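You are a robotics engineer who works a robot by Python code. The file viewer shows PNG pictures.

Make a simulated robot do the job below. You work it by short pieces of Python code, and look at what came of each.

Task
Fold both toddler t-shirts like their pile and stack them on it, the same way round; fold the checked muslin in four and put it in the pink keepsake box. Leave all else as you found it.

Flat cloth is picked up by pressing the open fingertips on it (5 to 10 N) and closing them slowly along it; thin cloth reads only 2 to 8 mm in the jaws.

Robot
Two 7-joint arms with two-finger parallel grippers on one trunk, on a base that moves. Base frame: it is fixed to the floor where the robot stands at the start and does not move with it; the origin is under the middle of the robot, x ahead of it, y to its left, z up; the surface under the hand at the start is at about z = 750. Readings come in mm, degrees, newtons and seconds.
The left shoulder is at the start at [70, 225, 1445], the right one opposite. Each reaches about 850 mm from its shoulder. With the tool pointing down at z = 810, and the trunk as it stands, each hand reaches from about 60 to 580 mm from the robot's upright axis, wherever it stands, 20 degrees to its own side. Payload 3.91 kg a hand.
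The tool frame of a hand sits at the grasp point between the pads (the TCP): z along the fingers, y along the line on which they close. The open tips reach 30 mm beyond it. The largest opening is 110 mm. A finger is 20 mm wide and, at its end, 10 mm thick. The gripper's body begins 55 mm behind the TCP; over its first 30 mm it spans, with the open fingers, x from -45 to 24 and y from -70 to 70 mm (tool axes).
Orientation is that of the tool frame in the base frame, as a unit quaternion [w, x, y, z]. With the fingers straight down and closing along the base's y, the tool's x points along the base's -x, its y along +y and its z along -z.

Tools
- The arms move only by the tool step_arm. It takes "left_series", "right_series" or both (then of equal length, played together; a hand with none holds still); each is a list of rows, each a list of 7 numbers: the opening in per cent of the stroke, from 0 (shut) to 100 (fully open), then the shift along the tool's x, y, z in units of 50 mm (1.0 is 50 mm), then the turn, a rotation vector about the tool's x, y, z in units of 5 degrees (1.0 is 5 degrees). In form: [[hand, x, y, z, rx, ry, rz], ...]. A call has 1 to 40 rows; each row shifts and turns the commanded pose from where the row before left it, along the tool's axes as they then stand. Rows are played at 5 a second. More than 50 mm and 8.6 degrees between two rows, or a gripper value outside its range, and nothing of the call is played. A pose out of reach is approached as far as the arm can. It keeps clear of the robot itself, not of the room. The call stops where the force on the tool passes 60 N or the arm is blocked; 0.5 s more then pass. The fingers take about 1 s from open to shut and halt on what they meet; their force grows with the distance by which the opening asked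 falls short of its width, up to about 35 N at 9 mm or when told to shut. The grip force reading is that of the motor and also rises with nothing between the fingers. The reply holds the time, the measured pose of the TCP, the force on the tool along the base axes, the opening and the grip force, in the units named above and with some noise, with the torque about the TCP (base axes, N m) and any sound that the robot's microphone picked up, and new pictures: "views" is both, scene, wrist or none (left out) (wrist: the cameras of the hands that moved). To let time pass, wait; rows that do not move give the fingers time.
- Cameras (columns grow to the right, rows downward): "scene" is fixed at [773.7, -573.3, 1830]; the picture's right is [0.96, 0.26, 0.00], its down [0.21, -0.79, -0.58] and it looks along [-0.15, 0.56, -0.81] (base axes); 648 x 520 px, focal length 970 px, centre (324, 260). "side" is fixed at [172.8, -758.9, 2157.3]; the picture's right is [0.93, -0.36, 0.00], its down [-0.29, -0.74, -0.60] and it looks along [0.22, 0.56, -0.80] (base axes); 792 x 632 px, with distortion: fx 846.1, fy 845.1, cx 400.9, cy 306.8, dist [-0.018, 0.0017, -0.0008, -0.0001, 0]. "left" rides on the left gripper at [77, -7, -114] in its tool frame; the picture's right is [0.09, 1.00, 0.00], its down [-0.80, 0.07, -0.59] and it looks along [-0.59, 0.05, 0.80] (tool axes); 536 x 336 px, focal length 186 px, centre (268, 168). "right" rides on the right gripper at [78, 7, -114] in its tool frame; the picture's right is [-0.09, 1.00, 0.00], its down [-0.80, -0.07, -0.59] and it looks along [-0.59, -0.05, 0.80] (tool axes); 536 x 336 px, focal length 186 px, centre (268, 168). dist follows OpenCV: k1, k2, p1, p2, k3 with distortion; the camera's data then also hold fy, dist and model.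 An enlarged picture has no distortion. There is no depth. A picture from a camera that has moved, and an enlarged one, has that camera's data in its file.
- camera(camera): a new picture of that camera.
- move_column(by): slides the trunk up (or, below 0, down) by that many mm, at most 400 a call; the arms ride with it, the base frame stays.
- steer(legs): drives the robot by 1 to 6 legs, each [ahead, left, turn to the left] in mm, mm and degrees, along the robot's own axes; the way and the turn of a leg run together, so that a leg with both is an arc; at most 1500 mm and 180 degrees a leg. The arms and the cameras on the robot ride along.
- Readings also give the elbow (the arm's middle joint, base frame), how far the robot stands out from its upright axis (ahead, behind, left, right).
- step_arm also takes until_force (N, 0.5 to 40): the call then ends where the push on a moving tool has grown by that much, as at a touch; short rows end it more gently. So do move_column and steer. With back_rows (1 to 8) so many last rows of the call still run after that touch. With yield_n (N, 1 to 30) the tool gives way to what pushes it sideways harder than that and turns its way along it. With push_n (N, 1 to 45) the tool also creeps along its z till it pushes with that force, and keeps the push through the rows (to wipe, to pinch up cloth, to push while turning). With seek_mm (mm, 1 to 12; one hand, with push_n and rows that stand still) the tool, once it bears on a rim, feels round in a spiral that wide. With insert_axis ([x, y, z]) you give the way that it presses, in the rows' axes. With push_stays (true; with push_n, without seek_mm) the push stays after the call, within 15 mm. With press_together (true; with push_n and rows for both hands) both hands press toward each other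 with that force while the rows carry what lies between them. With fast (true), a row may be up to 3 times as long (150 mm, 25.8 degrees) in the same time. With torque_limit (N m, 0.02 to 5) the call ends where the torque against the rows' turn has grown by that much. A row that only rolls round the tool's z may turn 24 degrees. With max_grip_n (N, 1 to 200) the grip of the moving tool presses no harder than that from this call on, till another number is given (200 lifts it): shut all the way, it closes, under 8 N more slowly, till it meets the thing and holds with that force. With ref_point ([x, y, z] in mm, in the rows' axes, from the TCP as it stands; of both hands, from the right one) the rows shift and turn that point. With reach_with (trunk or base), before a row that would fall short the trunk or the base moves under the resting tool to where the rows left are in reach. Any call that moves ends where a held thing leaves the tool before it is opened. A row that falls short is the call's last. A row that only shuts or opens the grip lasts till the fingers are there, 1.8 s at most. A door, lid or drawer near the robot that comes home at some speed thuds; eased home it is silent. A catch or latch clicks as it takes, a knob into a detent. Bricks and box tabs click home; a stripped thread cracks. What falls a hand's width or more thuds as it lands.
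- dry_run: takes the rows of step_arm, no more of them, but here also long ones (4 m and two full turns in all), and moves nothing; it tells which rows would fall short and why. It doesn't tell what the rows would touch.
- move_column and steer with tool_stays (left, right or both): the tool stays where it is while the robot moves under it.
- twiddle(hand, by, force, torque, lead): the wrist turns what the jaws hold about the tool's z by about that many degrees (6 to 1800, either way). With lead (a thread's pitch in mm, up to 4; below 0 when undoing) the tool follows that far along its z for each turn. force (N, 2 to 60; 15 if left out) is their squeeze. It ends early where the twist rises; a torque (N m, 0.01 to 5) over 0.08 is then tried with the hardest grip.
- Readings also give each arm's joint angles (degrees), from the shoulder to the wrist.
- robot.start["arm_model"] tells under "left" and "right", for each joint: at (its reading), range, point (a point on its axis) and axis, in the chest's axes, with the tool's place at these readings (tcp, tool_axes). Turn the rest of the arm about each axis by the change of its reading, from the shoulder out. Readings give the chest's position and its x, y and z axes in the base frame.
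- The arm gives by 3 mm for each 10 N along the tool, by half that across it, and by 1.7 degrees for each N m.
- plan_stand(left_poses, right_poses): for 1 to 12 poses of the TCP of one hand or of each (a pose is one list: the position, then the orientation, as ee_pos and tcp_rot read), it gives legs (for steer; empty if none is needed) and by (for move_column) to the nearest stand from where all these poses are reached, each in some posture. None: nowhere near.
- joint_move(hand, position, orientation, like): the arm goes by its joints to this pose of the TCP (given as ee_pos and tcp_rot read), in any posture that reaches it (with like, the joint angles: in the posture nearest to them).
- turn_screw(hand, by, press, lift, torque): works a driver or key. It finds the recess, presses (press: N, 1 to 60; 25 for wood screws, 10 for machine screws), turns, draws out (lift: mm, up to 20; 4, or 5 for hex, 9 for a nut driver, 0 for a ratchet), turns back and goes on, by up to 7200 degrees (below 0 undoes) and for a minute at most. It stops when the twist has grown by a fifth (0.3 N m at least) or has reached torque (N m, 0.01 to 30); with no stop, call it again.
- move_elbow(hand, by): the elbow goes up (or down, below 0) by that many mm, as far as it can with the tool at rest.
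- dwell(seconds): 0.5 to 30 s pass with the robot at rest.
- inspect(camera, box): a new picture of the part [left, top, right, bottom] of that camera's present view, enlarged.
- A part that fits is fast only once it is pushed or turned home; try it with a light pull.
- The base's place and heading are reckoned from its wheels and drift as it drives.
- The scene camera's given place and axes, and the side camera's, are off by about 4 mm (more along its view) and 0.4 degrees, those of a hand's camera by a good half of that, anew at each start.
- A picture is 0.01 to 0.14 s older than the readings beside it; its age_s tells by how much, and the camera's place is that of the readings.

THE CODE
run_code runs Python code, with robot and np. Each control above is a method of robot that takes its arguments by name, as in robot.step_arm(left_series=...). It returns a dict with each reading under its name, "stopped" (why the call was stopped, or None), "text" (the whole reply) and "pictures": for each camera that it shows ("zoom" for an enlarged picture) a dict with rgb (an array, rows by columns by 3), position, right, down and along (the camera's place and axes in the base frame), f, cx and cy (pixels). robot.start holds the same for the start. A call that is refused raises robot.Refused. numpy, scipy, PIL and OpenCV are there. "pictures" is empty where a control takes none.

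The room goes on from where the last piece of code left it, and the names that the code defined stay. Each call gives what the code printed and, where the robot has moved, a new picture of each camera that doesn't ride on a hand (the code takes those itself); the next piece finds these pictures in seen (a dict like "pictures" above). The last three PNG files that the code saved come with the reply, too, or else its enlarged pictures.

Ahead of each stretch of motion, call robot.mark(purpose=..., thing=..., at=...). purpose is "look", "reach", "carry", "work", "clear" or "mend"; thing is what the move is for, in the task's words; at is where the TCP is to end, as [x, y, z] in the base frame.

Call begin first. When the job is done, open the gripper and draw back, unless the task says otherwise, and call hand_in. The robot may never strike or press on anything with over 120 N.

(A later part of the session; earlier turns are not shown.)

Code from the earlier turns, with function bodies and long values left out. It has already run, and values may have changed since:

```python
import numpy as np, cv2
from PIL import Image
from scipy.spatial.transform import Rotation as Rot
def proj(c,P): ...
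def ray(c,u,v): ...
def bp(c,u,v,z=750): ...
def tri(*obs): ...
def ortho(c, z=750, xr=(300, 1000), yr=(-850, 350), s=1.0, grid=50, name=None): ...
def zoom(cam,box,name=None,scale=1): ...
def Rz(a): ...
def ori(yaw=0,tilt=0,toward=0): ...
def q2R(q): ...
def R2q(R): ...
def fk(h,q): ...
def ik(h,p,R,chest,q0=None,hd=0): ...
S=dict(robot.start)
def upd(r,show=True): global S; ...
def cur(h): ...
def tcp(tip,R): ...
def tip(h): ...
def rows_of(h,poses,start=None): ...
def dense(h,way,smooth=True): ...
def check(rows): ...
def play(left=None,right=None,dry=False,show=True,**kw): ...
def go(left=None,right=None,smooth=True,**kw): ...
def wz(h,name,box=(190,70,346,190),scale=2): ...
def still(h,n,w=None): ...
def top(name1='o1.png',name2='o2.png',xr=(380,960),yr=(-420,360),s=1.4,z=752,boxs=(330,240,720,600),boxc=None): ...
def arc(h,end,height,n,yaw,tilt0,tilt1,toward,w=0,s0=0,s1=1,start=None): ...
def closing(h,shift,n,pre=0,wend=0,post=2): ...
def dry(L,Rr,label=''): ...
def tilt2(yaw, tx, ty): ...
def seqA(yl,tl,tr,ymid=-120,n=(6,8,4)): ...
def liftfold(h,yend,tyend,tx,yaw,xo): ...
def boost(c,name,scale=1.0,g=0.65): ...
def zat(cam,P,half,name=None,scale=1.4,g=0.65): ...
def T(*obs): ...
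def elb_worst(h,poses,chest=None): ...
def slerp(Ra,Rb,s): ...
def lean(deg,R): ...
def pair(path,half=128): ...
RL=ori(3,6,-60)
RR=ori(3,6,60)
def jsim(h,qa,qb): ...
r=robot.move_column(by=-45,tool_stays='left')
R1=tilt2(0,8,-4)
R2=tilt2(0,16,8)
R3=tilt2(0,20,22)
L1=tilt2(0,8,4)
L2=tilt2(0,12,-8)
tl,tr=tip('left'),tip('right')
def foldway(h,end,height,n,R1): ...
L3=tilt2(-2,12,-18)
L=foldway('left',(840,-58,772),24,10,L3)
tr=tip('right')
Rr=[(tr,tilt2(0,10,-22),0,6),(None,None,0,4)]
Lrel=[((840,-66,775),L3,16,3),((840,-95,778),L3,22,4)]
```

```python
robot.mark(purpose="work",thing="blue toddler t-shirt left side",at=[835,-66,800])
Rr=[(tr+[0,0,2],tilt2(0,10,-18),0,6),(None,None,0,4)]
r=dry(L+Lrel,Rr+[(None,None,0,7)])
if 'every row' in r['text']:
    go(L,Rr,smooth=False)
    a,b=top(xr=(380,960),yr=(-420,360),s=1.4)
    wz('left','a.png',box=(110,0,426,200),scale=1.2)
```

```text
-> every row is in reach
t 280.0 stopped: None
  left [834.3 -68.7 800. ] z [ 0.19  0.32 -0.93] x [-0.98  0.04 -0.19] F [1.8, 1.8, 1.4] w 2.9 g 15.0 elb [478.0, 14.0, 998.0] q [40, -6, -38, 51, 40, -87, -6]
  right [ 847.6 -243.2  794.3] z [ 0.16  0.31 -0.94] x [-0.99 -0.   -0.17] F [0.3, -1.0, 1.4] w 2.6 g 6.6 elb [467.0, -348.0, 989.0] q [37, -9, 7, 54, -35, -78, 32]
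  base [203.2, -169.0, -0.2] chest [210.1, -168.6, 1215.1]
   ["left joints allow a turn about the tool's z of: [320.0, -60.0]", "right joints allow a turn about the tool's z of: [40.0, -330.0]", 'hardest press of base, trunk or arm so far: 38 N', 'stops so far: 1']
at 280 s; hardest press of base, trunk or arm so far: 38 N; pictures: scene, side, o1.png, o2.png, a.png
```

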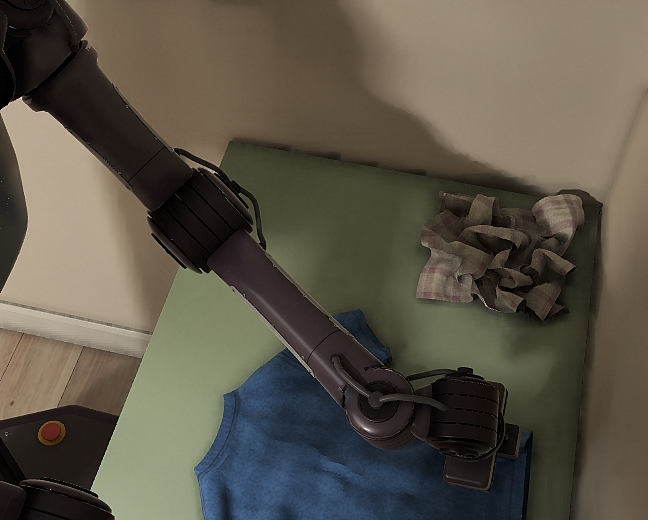

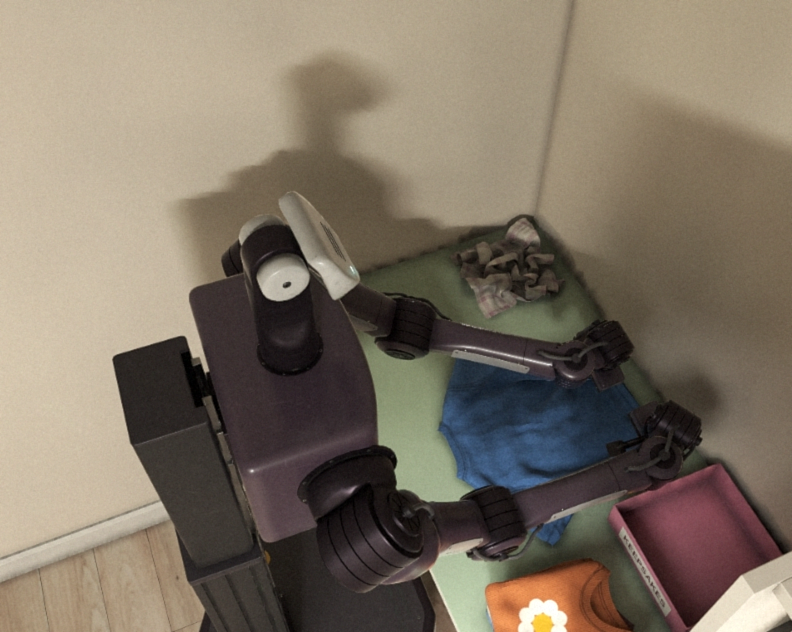

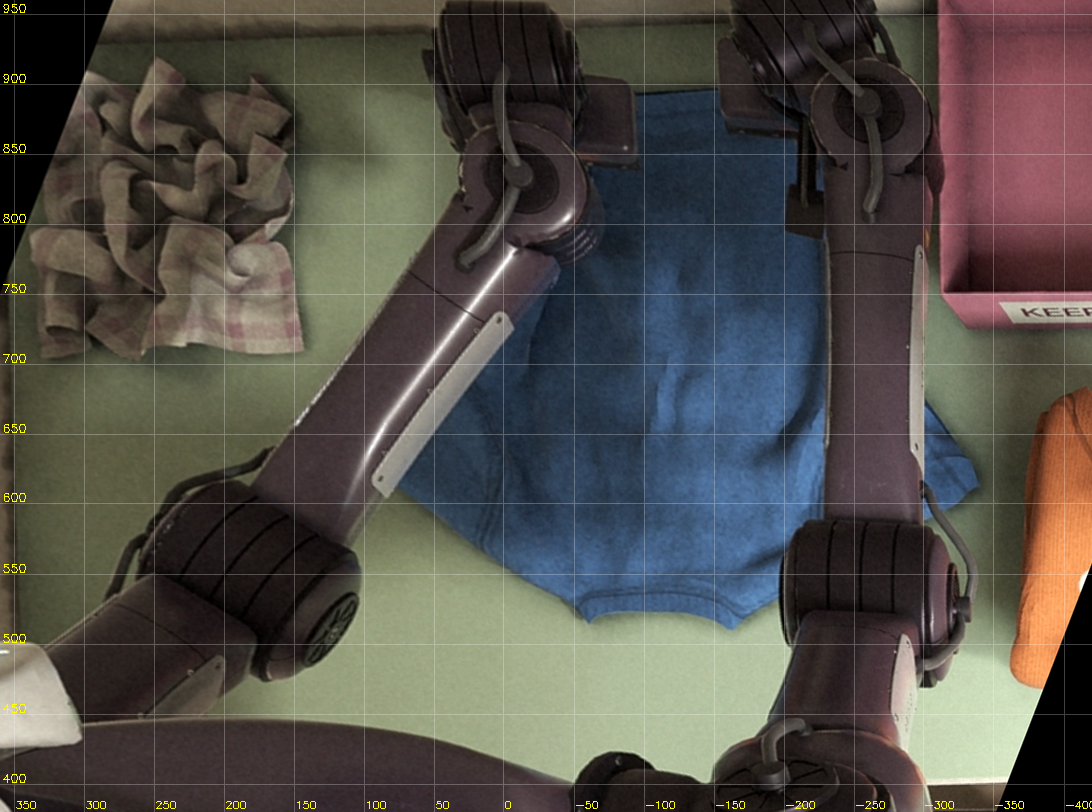

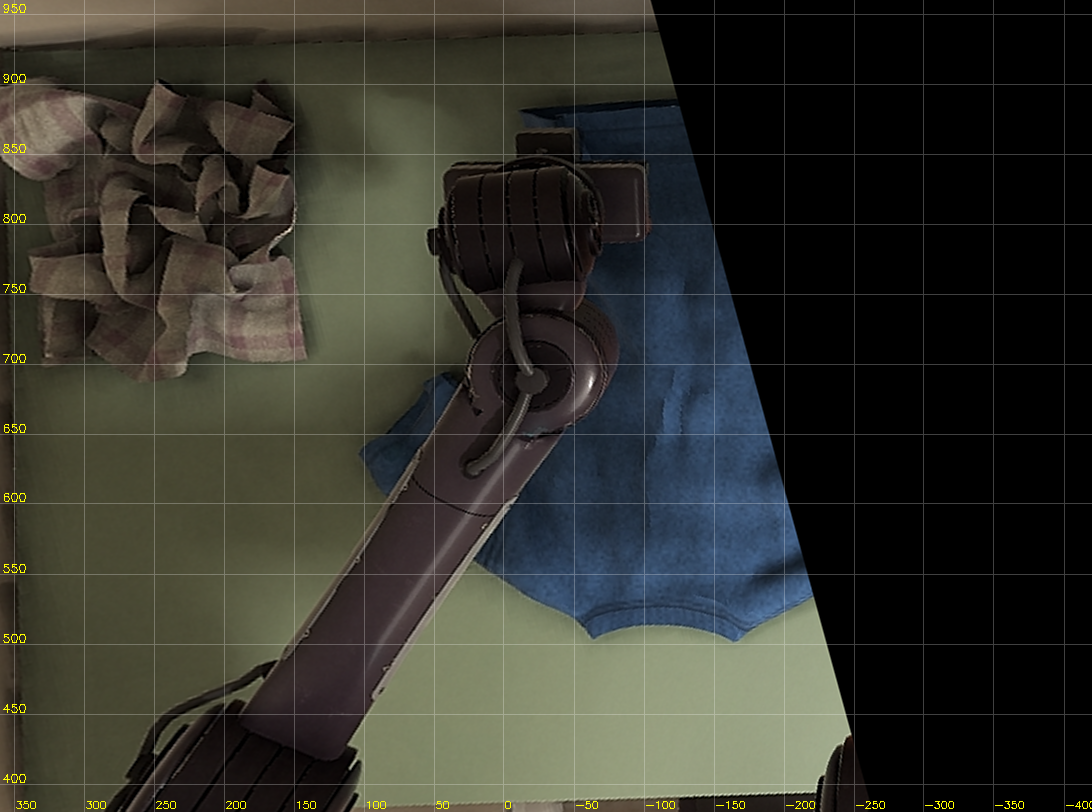

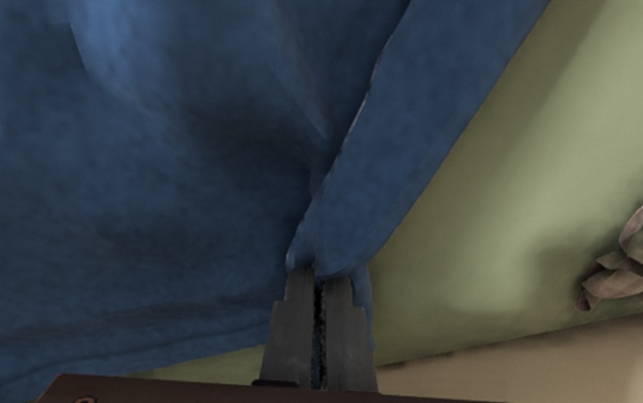

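```python
robot.mark(purpose="clear",thing="blue toddler t-shirt left side",at=[690,50,880])
Lrel=[((841,-68,774),L3,14,3),((848,-96,775),L3,22,4),((848,-102,795),L3,26,2),((810,-60,850),tilt2(-10,10,-8),30,3),((665,60,850),ori(-35,8,0),36,7)]
r=dry(Lrel,None);print(elb_worst('left',dense('left',Lrel)))
if 'every row' in r['text']:
    go(Lrel,None)
    a,b=top(xr=(380,960),yr=(-420,360),s=1.4)
    zat('scene',(790,-20,755),150,'a.png',1.6)
```

```text
-> left hand would fall short: row 14, 15, 16, 17, 18, 19 (row 14: the arm would meet the robot's body; short by 27.0 mm and 4.0 degrees; another posture of the arm reaches the last pose; with reach_with the robot looks for a place from which the rows are in reach)
[203, 205, 209, 216, 224, 233, 239, 240, 229, 194, 158, 125, 97, 71, 46, 24, 3, -15, -31]
at 280 s; hardest press of base, trunk or arm so far: 38 N; pictures: scene, side
```

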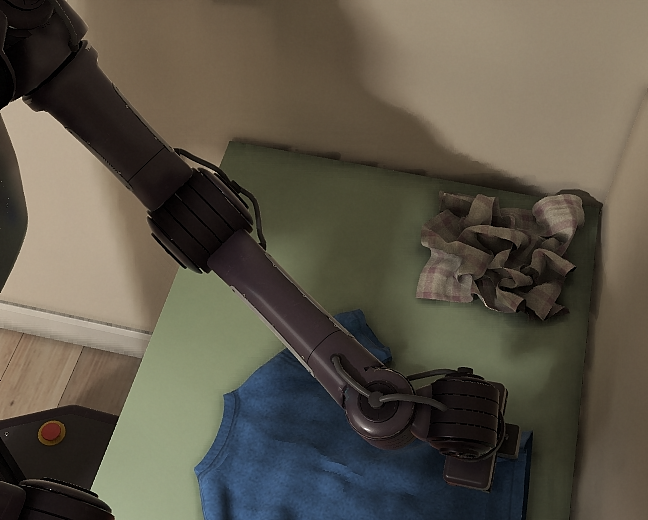

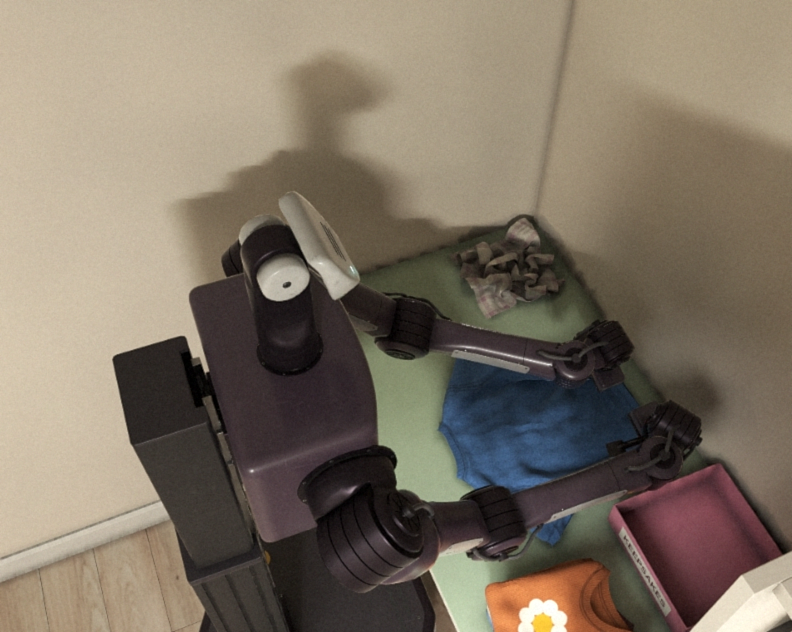

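```python
Lrel=[((841,-68,774),L3,14,3),((848,-96,775),L3,22,4),((848,-102,793),L3,26,2),((835,-55,830),tilt2(-8,12,-8),30,3),((775,60,830),ori(-25,16,0),36,5)]
r=dry(Lrel,None);print(elb_worst('left',dense('left',Lrel)))
if 'every row' in r['text']:
    robot.mark(purpose="clear",thing="blue toddler t-shirt left side",at=[767,60,859])
    go(Lrel,None)
    a,b=top(xr=(380,960),yr=(-420,360),s=1.4)
    zat('scene',(790,-20,755),150,'a.png',1.6)
```

```text
-> every row is in reach
[203, 205, 209, 216, 224, 233, 239, 240, 233, 201, 168, 137, 107, 78, 51, 27, 6]
t 285.9 stopped: None
  left [767.8  61.3 857.6] z [ 0.27 -0.   -0.96] x [-0.87  0.43 -0.25] F [1.1, -0.2, 0.2] w 34.5 g 0.2 elb [372.0, 48.0, 931.0] q [15, -2, 6, 96, -19, -96, -12]
  right [ 847.6 -242.6  794.4] z [ 0.16  0.31 -0.94] x [-0.99 -0.   -0.17] F [0.3, -1.9, 2.2] w 2.6 g 6.8 elb [467.0, -348.0, 990.0] q [37, -9, 7, 53, -35, -78, 32]
  base [203.2, -169.0, -0.2] chest [209.4, -167.7, 1215.2]
   ["left joints allow a turn about the tool's z of: [210.0, -260.0]", 'hardest press of base, trunk or arm so far: 38 N', 'stops so far: 1']
at 286 s; hardest press of base, trunk or arm so far: 38 N; pictures: scene, side, o1.png, o2.png, a.png
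```

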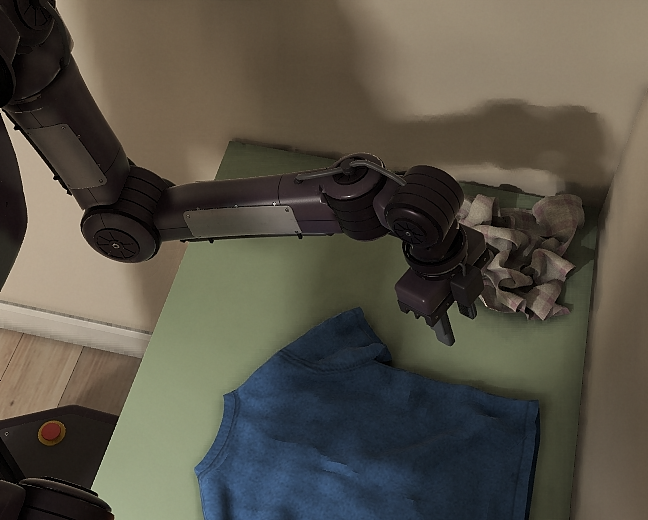

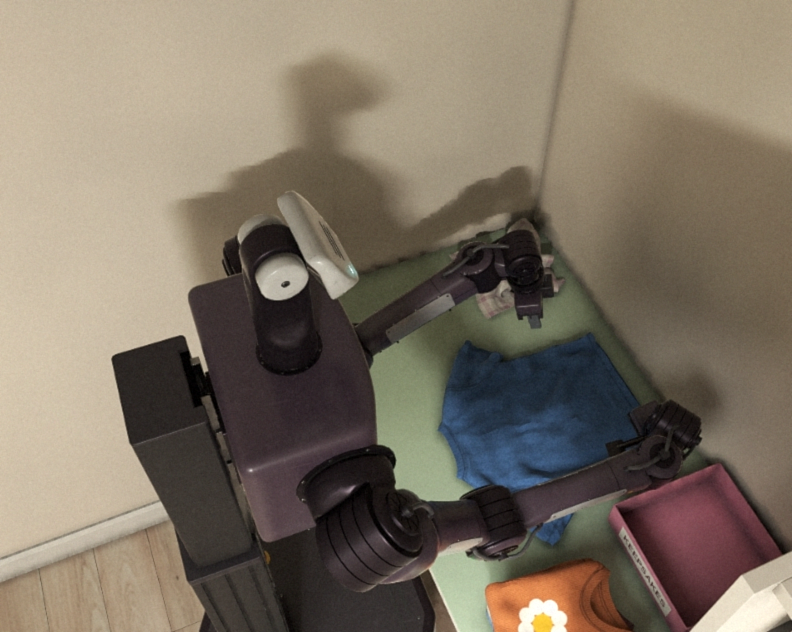

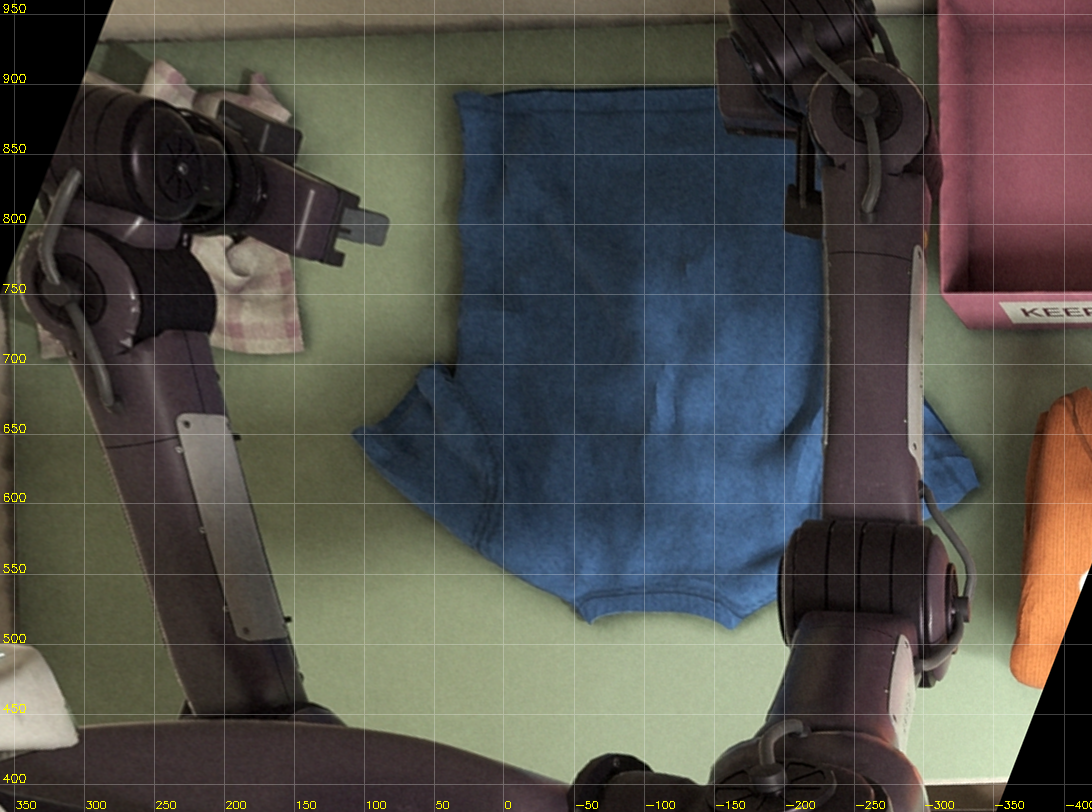

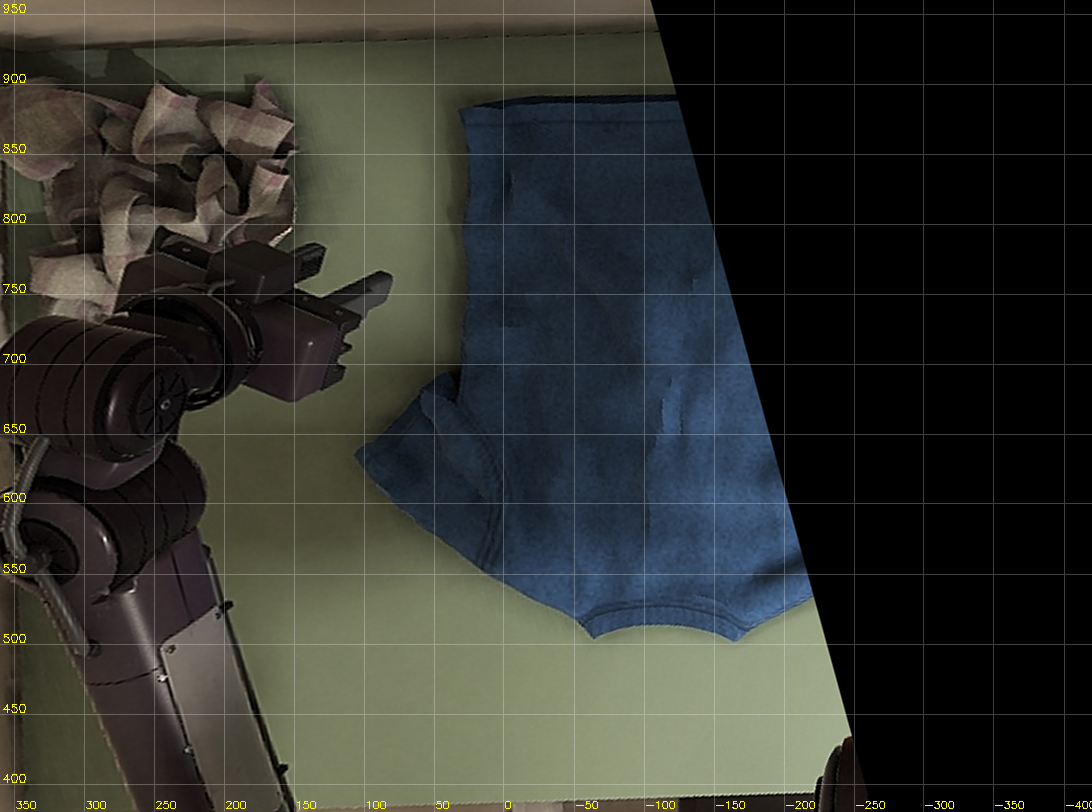

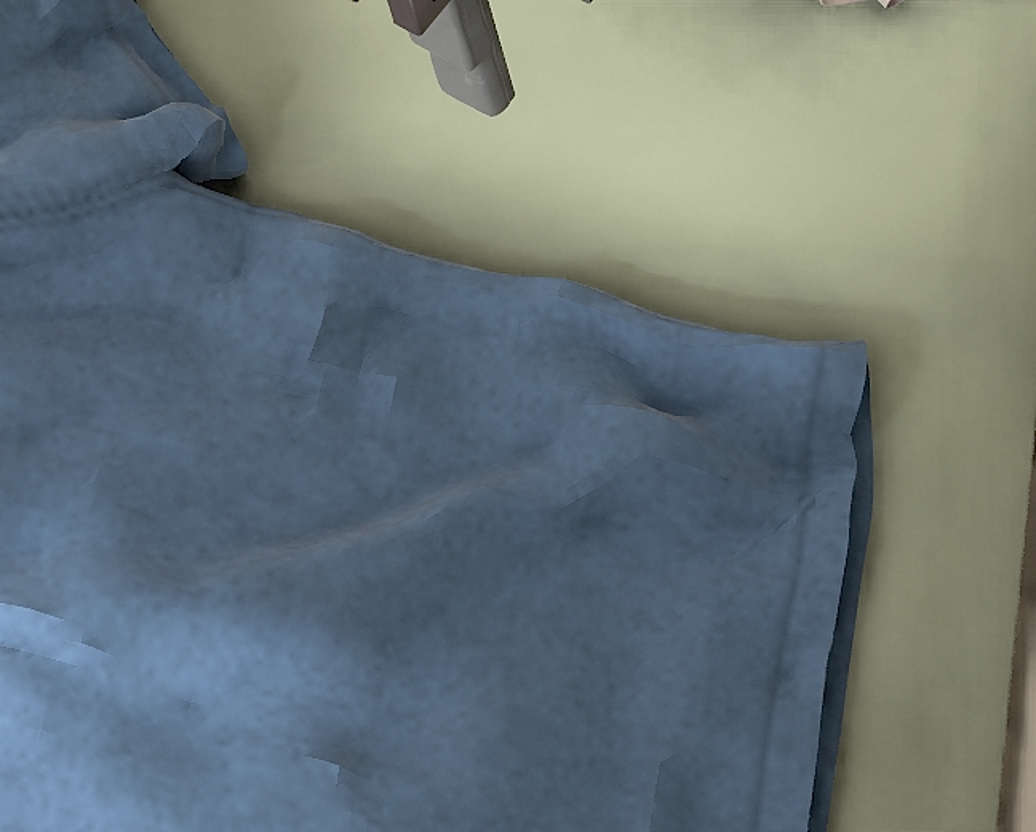

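```python
robot.mark(purpose="clear",thing="blue toddler t-shirt right side",at=[850,-262,810])
R1=tilt2(-2,10,-8)
Rrel=[((852,-238,764),R1,16,3),((852,-260,765),tilt2(-2,10,-2),24,3),((848,-264,782),tilt2(-2,10,0),28,2)]
r=dry(None,Rrel)
if 'every row' in r['text']:
    go(None,Rrel)
    robot.mark(purpose="reach",thing="blue toddler t-shirt sleeves",at=[650,90,860])
    r=robot.move_column(by=125);upd(r,True)
    print(tip('left'),tip('right'))
    a,b=top(xr=(380,960),yr=(-420,360),s=1.4)
    L=[((665,88,835),ori(0,6,0),42,7)];Rr=[((655,-318,850),ori(8,6,0),42,7)]
    dry(L,Rr);print(elb_worst('left',dense('left',L)),elb_worst('right',dense('right',Rr)))
```

```text
-> every row is in reach
t 288.6 stopped: None
  left [767.7  61.3 858.1] z [ 0.28 -0.   -0.96] x [-0.87  0.43 -0.25] F [1.4, -0.2, 0.4] w 34.5 g 0.0 elb [372.0, 47.0, 931.0] q [15, -2, 6, 96, -19, -96, -12]
  right [ 842.  -264.3  811.5] z [ 0.18  0.02 -0.98] x [-0.98 -0.02 -0.18] F [-0.8, -1.4, 0.4] w 28.7 g 0.1 elb [466.0, -369.0, 985.0] q [36, -4, -11, 60, -27, -85, 38]
  base [203.2, -169.0, -0.2] chest [209.4, -167.7, 1215.2]
   ["right joints allow a turn about the tool's z of: [150.0, -330.0]", 'hardest press of base, trunk or arm so far: 38 N', 'stops so far: 1']
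t 290.7 stopped: None
  left [767.9  61.2 982.4] z [ 0.27 -0.   -0.96] x [-0.87  0.43 -0.25] F [1.6, 0.9, 1.3] w 34.5 g 0.0 elb [371.0, 48.1, 1056.0] q [15, -2, 6, 97, -17, -96, -14]
  right [ 842.4 -264.2  936.1] z [ 0.17  0.02 -0.98] x [-0.98 -0.02 -0.17] F [-0.4, -2.1, 1.3] w 28.7 g 0.1 elb [467.0, -370.0, 1111.0] q [36, -4, -11, 60, -29, -85, 39]
  base [203.2, -169.0, -0.2] chest [210.2, -167.6, 1340.2]
[776.1   61.07 953.54] [ 847.6  -263.73  906.56]
 -> every row is in reach
[3, 0, -3, -5, -7, -9, -10] [99, 78, 60, 44, 29, 16, 4]
at 291 s; hardest press of base, trunk or arm so far: 38 N; pictures: scene, side, o1.png, o2.png
```

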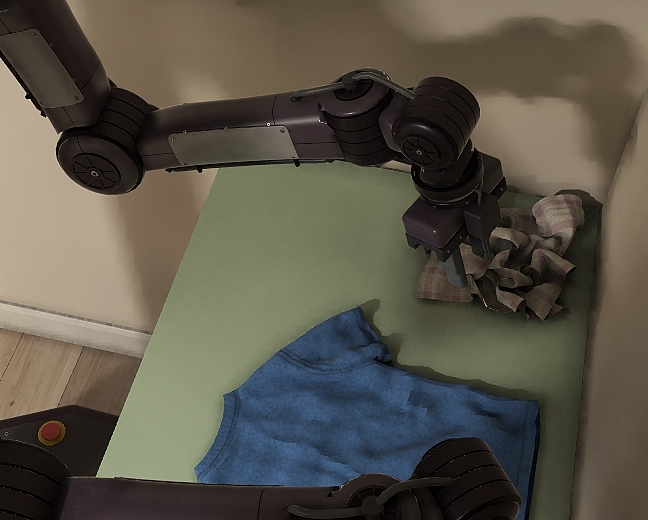

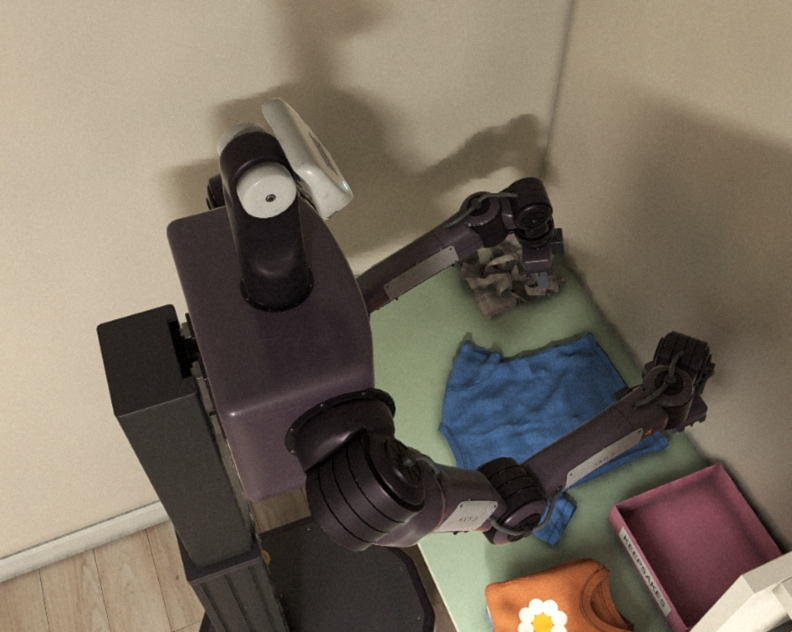

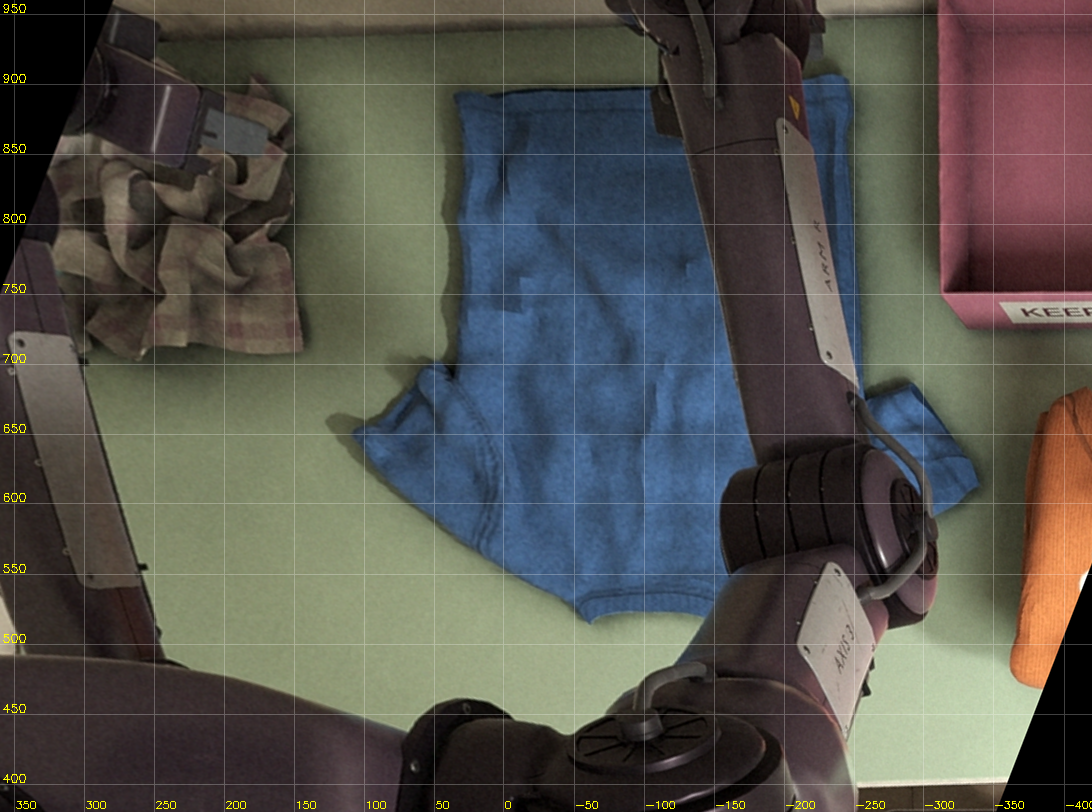

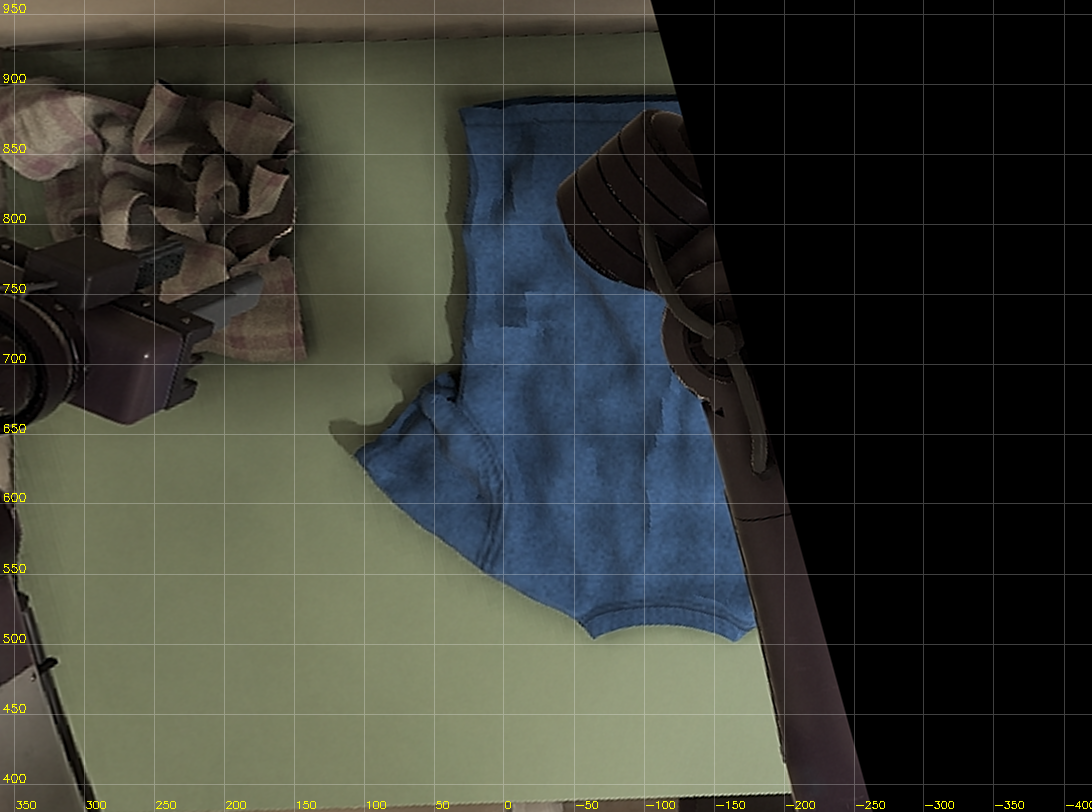

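```python
L=[((650,88,820),ori(0,4,-60),40,8)];Rr=[((635,-320,830),ori(10,4,60),40,8)]
r=dry(L,Rr)
if 'every row' in r['text']:
    go(L,Rr)
    zl=zat('left',(640,60,755),110);zr=zat('right',(630,-300,755),110)
    A=ortho(zl,756,(520,740),(-60,160),3.0,grid=20);B=ortho(zr,756,(520,740),(-400,-180),3.0,grid=20)
    im=np.hstack([A,B]).astype(float);im=255*(im/255)**0.7
    Image.fromarray(im.astype(np.uint8)).save('a.png')
    s1=zat('scene',(640,60,755),100,'b.png',1.4)
```

```text
-> every row is in reach
t 292.9 stopped: None
  left [649.   89.7 850.2] z [ 0.04 -0.06 -1.  ] x [-1.   -0.01 -0.04] F [1.7, -0.1, 0.9] w 40.6 g 0.1 elb [283.0, 38.0, 1040.0] q [-2, -4, 12, 96, -8, -91, -3]
  right [ 634.2 -323.5  860. ] z [ 0.03  0.06 -1.  ] x [-0.98 -0.17 -0.04] F [0.3, -0.9, 2.2] w 39.7 g 0.1 elb [281.0, -364.0, 1041.0] q [-2, -6, 3, 97, -43, -93, 29]
  base [203.2, -169.0, -0.2] chest [208.4, -167.8, 1340.2]
   ["left joints allow a turn about the tool's z of: [230.0, -250.0]", "right joints allow a turn about the tool's z of: [240.0, -40.0]", 'hardest press of base, trunk or arm so far: 38 N', 'stops so far: 1']
at 293 s; hardest press of base, trunk or arm so far: 38 N; pictures: scene, side, a.png, b.png
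```

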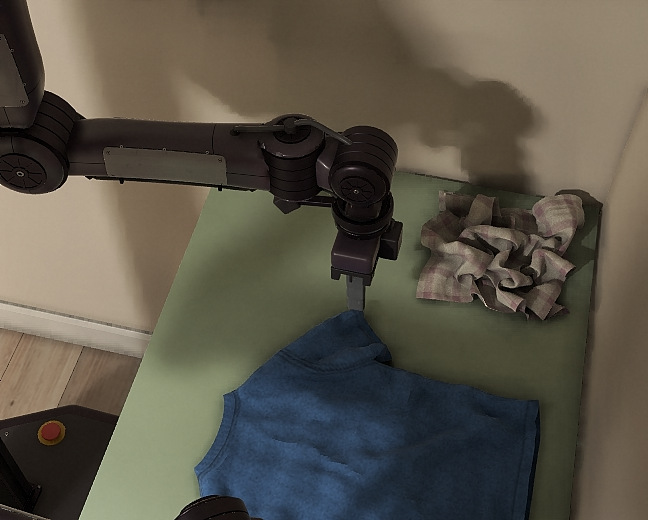

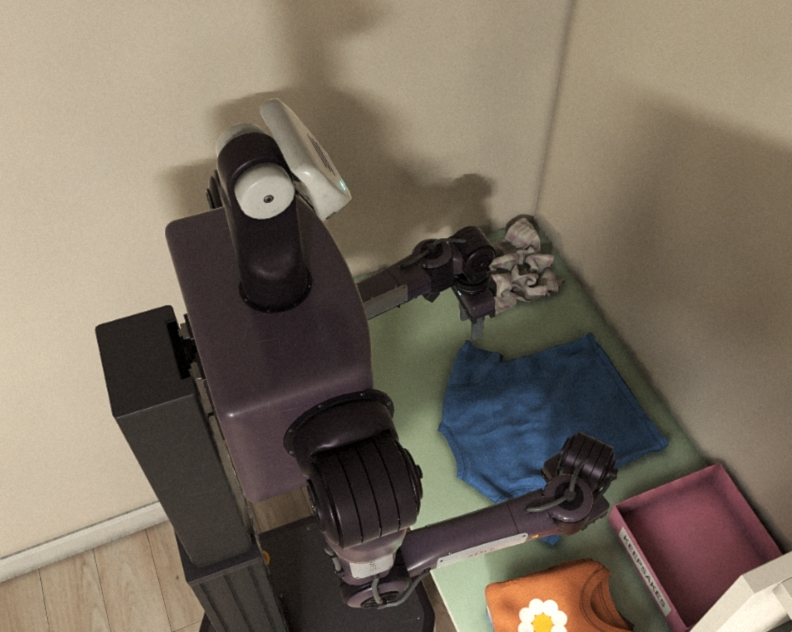

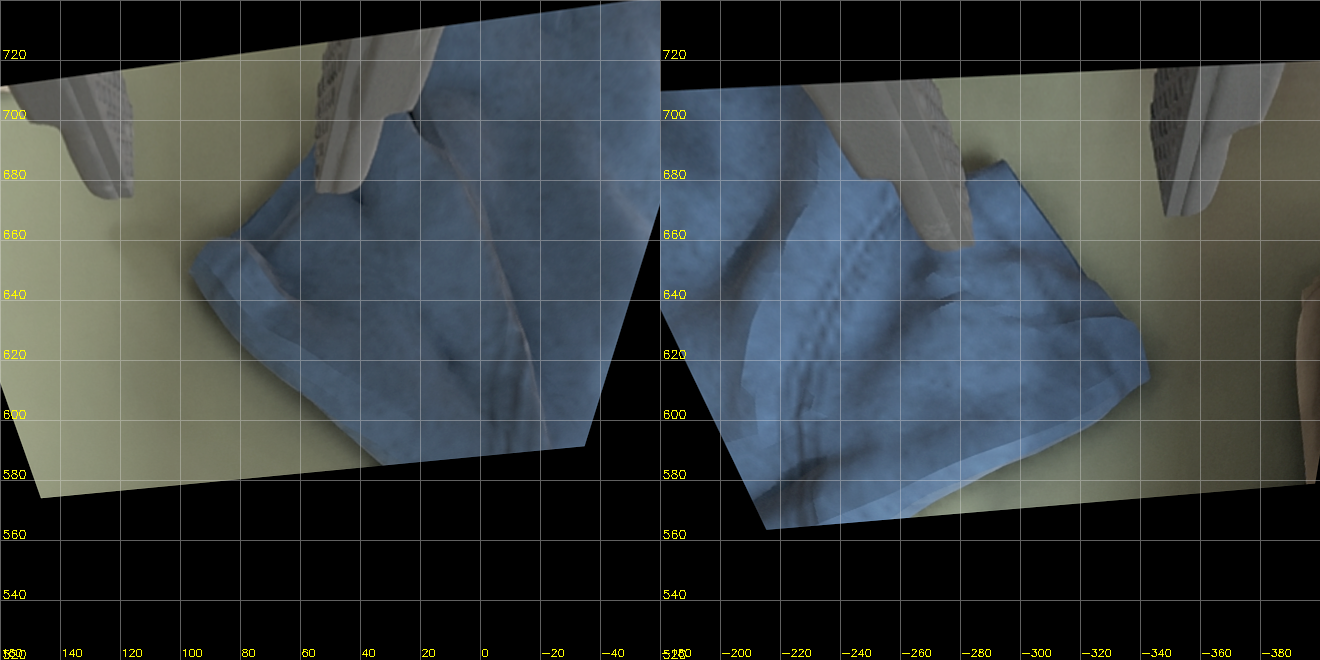

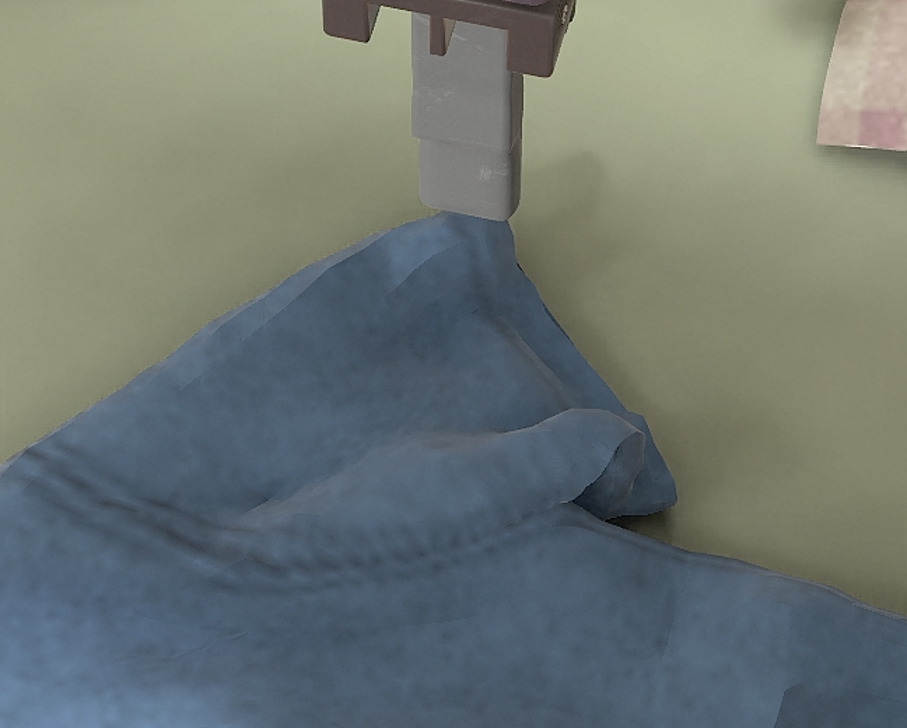

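```python
def arcway(t0,R0_,end,height,n,R1):
    t0=np.array(t0,float);end=np.array(end,float);out=[]
    rv=Rot.from_matrix(R0_.T@R1).as_rotvec()
    for i in range(1,n+1):
        s=i/n;a=np.pi*s;k=(1-np.cos(a))/2
        t=t0+(end-t0)*k;t[2]+=height*np.sin(a)
        out.append((t,R0_@Rot.from_rotvec(rv*s).as_matrix(),0,1))
    return out
RL=ori(0,4,-80);RR=ori(4,4,80)
LE=tilt2(-3,6,-22);RE=tilt2(-3,6,18)
L=[((645,82,758),RL,40,3),((645,66,752),RL,0,1)]+arcway((645,66,752),RL,(638,-116,772),72,14,LE)+[((638,-150,778),LE,22,3)]
dry(L,None,'left')
Rr=[((624,-326,758),RR,40,3),((624,-310,752),RR,0,1)]+arcway((624,-310,752),RR,(624,-84,778),85,14,RE)+[((624,-50,784),RE,22,3)]
Lp=[((760,80,860),ori(0,10,0),32,5),(None,None,None,16)]
dry(Lp,Rr,'right')
```

```text
left -> every row is in reach
right -> right hand would fall short: row 16, 17, 18, 19, 20, 21 (row 16: the arm would meet the robot's body; short by 20.0 mm and 2.0 degrees; no clear posture reaches the last pose from here; it does with the base 71.0 mm ahead and 71.0 to the left; it does with the tool turned by [15.0, 1.0, 2.0] degrees about the base axes; with reach_with the robot looks for a place from which the rows are in reach)
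at 293 s; hardest press of base, trunk or arm so far: 38 N; pictures: scene, side
```

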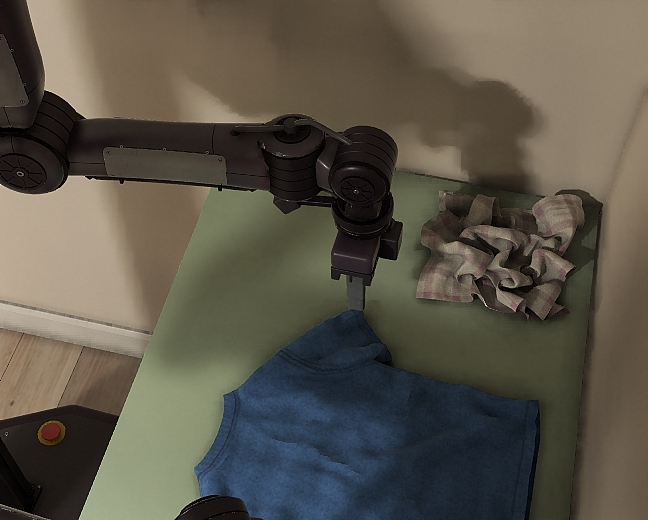

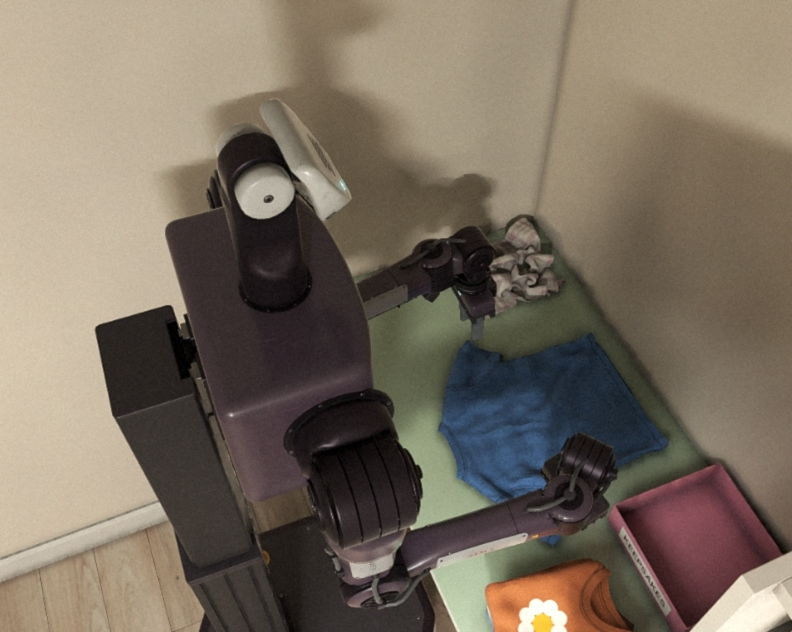

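```python
print(tip('left'),tip('right'),S['robot x, y, heading'])
robot.mark(purpose="reach",thing="blue toddler t-shirt sleeves",at=[645,82,788])
r=robot.steer(legs=[[0,55,0]],tool_stays='both');upd(r,True)
print(tip('left'),tip('right'))
L=[((645,82,758),RL,40,3),((645,66,752),RL,0,1)]+arcway((645,66,752),RL,(638,-116,772),72,14,LE)+[((638,-150,778),LE,22,3)]
dry(L,None,'left')
RE=tilt2(-3,6,15)
Rr=[((624,-326,758),RR,40,3),((624,-310,752),RR,0,1)]+arcway((624,-310,752),RR,(624,-84,778),85,14,RE)+[((624,-52,784),RE,22,3)]
Lp=[((760,80,860),ori(0,10,0),32,5),(None,None,None,16)]
dry(Lp,Rr,'right')
zl=zat('left',(640,60,755),110);zr=zat('right',(630,-300,755),110)
A=ortho(zl,756,(520,740),(-60,160),3.0,grid=20);B=ortho(zr,756,(520,740),(-400,-180),3.0,grid=20)
im=np.hstack([A,B]).astype(float);im=255*(im/255)**0.7
Image.fromarray(im.astype(np.uint8)).save('a.png')
```

```text
[650.2   88.02 820.27] [ 635.25 -321.72  830.07] [203.2, -169.0, -0.2]
t 294.8 stopped: None
  left [648.8  90.5 850.4] z [ 0.04 -0.05 -1.  ] x [-1.   -0.   -0.04] F [1.0, 0.7, 0.4] w 40.6 g 0.1 elb [278.0, 96.0, 1040.0] q [-3, -4, 2, 97, -5, -91, 4]
  right [ 633.3 -322.4  860.3] z [ 0.03  0.06 -1.  ] x [-0.98 -0.17 -0.04] F [0.6, -0.1, 0.5] w 39.7 g 0.0 elb [283.0, -304.0, 1042.0] q [-2, -7, 13, 98, -46, -94, 22]
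  base [205.8, -113.0, 0.0] chest [207.9, -112.4, 1340.2]
[650.06  88.88 820.47] [ 634.35 -320.62  830.37]
left -> left hand would fall short: row 20, 21 (row 20: the arm would meet the robot's body; short by 11.0 mm and 0.0 degrees; the last pose is in reach with the trunk moved by -50.0 mm; with reach_with the robot looks for a place from which the rows are in reach)
right -> every row is in reach
at 295 s; hardest press of base, trunk or arm so far: 38 N; pictures: scene, side, a.png
```

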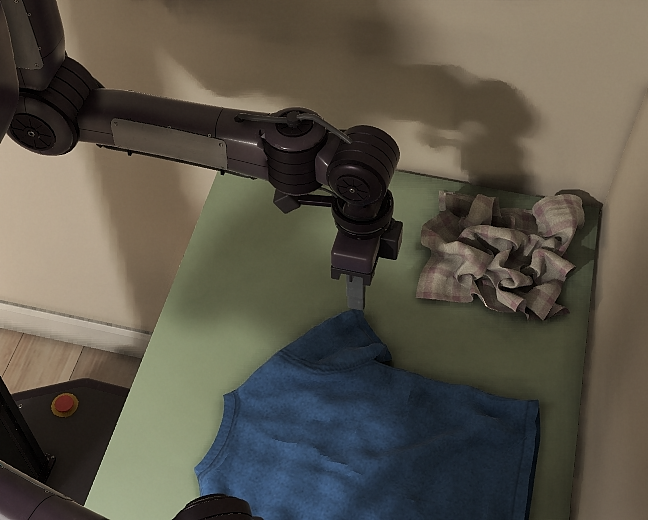

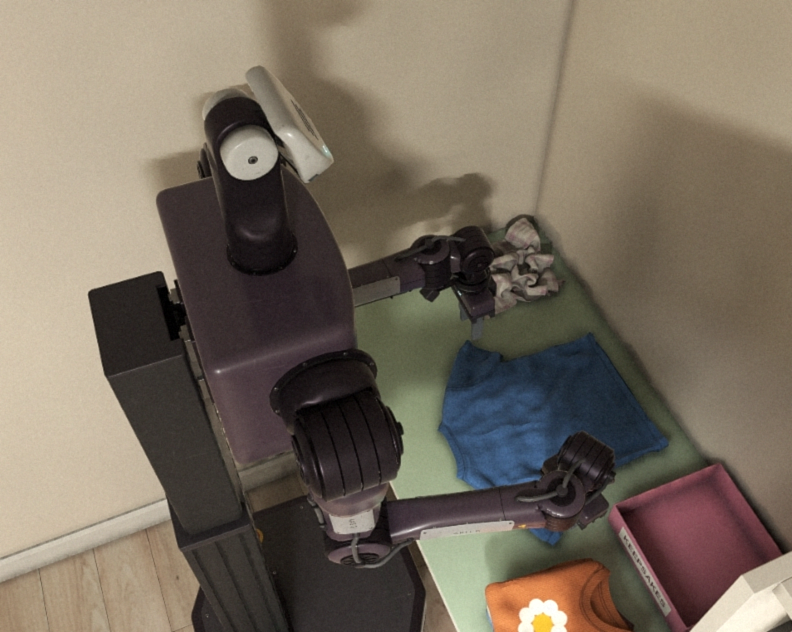

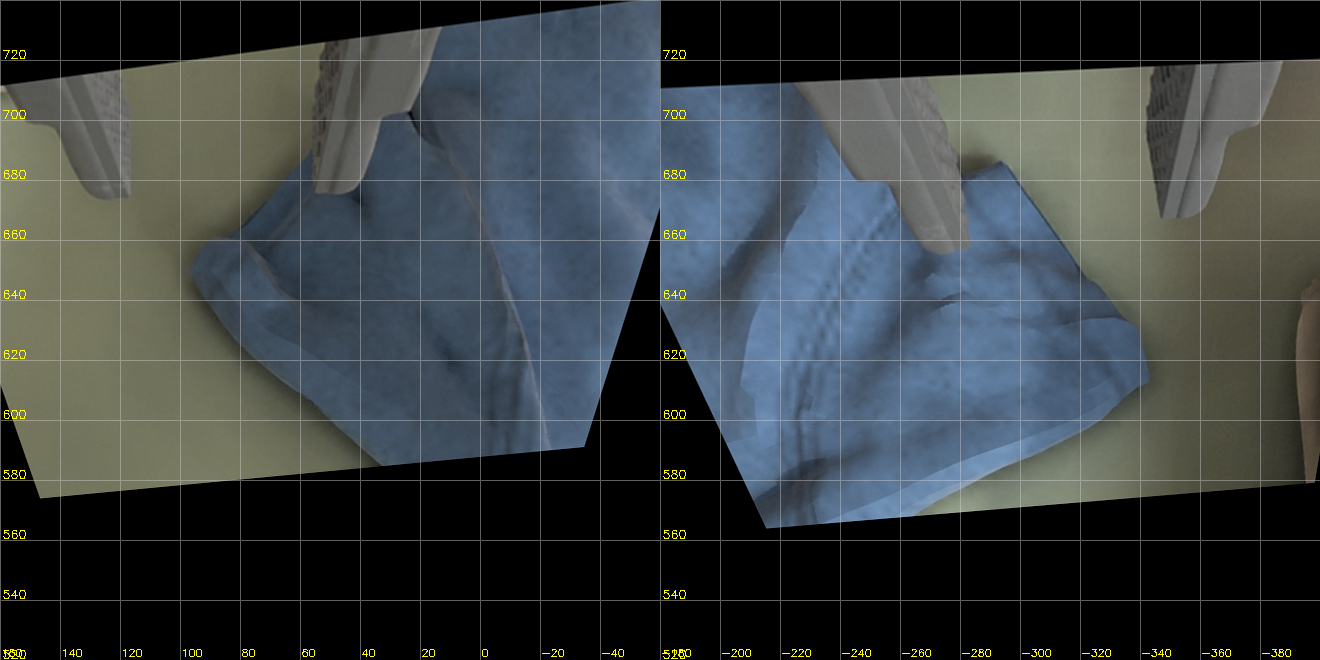

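```python
L=[((646,84,785),RL,42,2),((645,82,759),RL,42,4)];Rr=[((626,-325,788),RR,40,2),((624,-326,758),RR,40,4)]
r=dry(L,Rr)
if 'every row' in r['text']:
    go(L,Rr,show=False)
    wz('left','a.png',box=(170,50,366,200),scale=1.0);wz('right','b.png',box=(170,50,366,200),scale=1.0)
    print(tip('left'),tip('right'),S['stopped'])
```

```text
-> every row is in reach
[644.64  82.4  758.77] [ 625.21 -325.51  757.77] None
at 297 s; hardest press of base, trunk or arm so far: 38 N; pictures: scene, side, a.png, b.png
```

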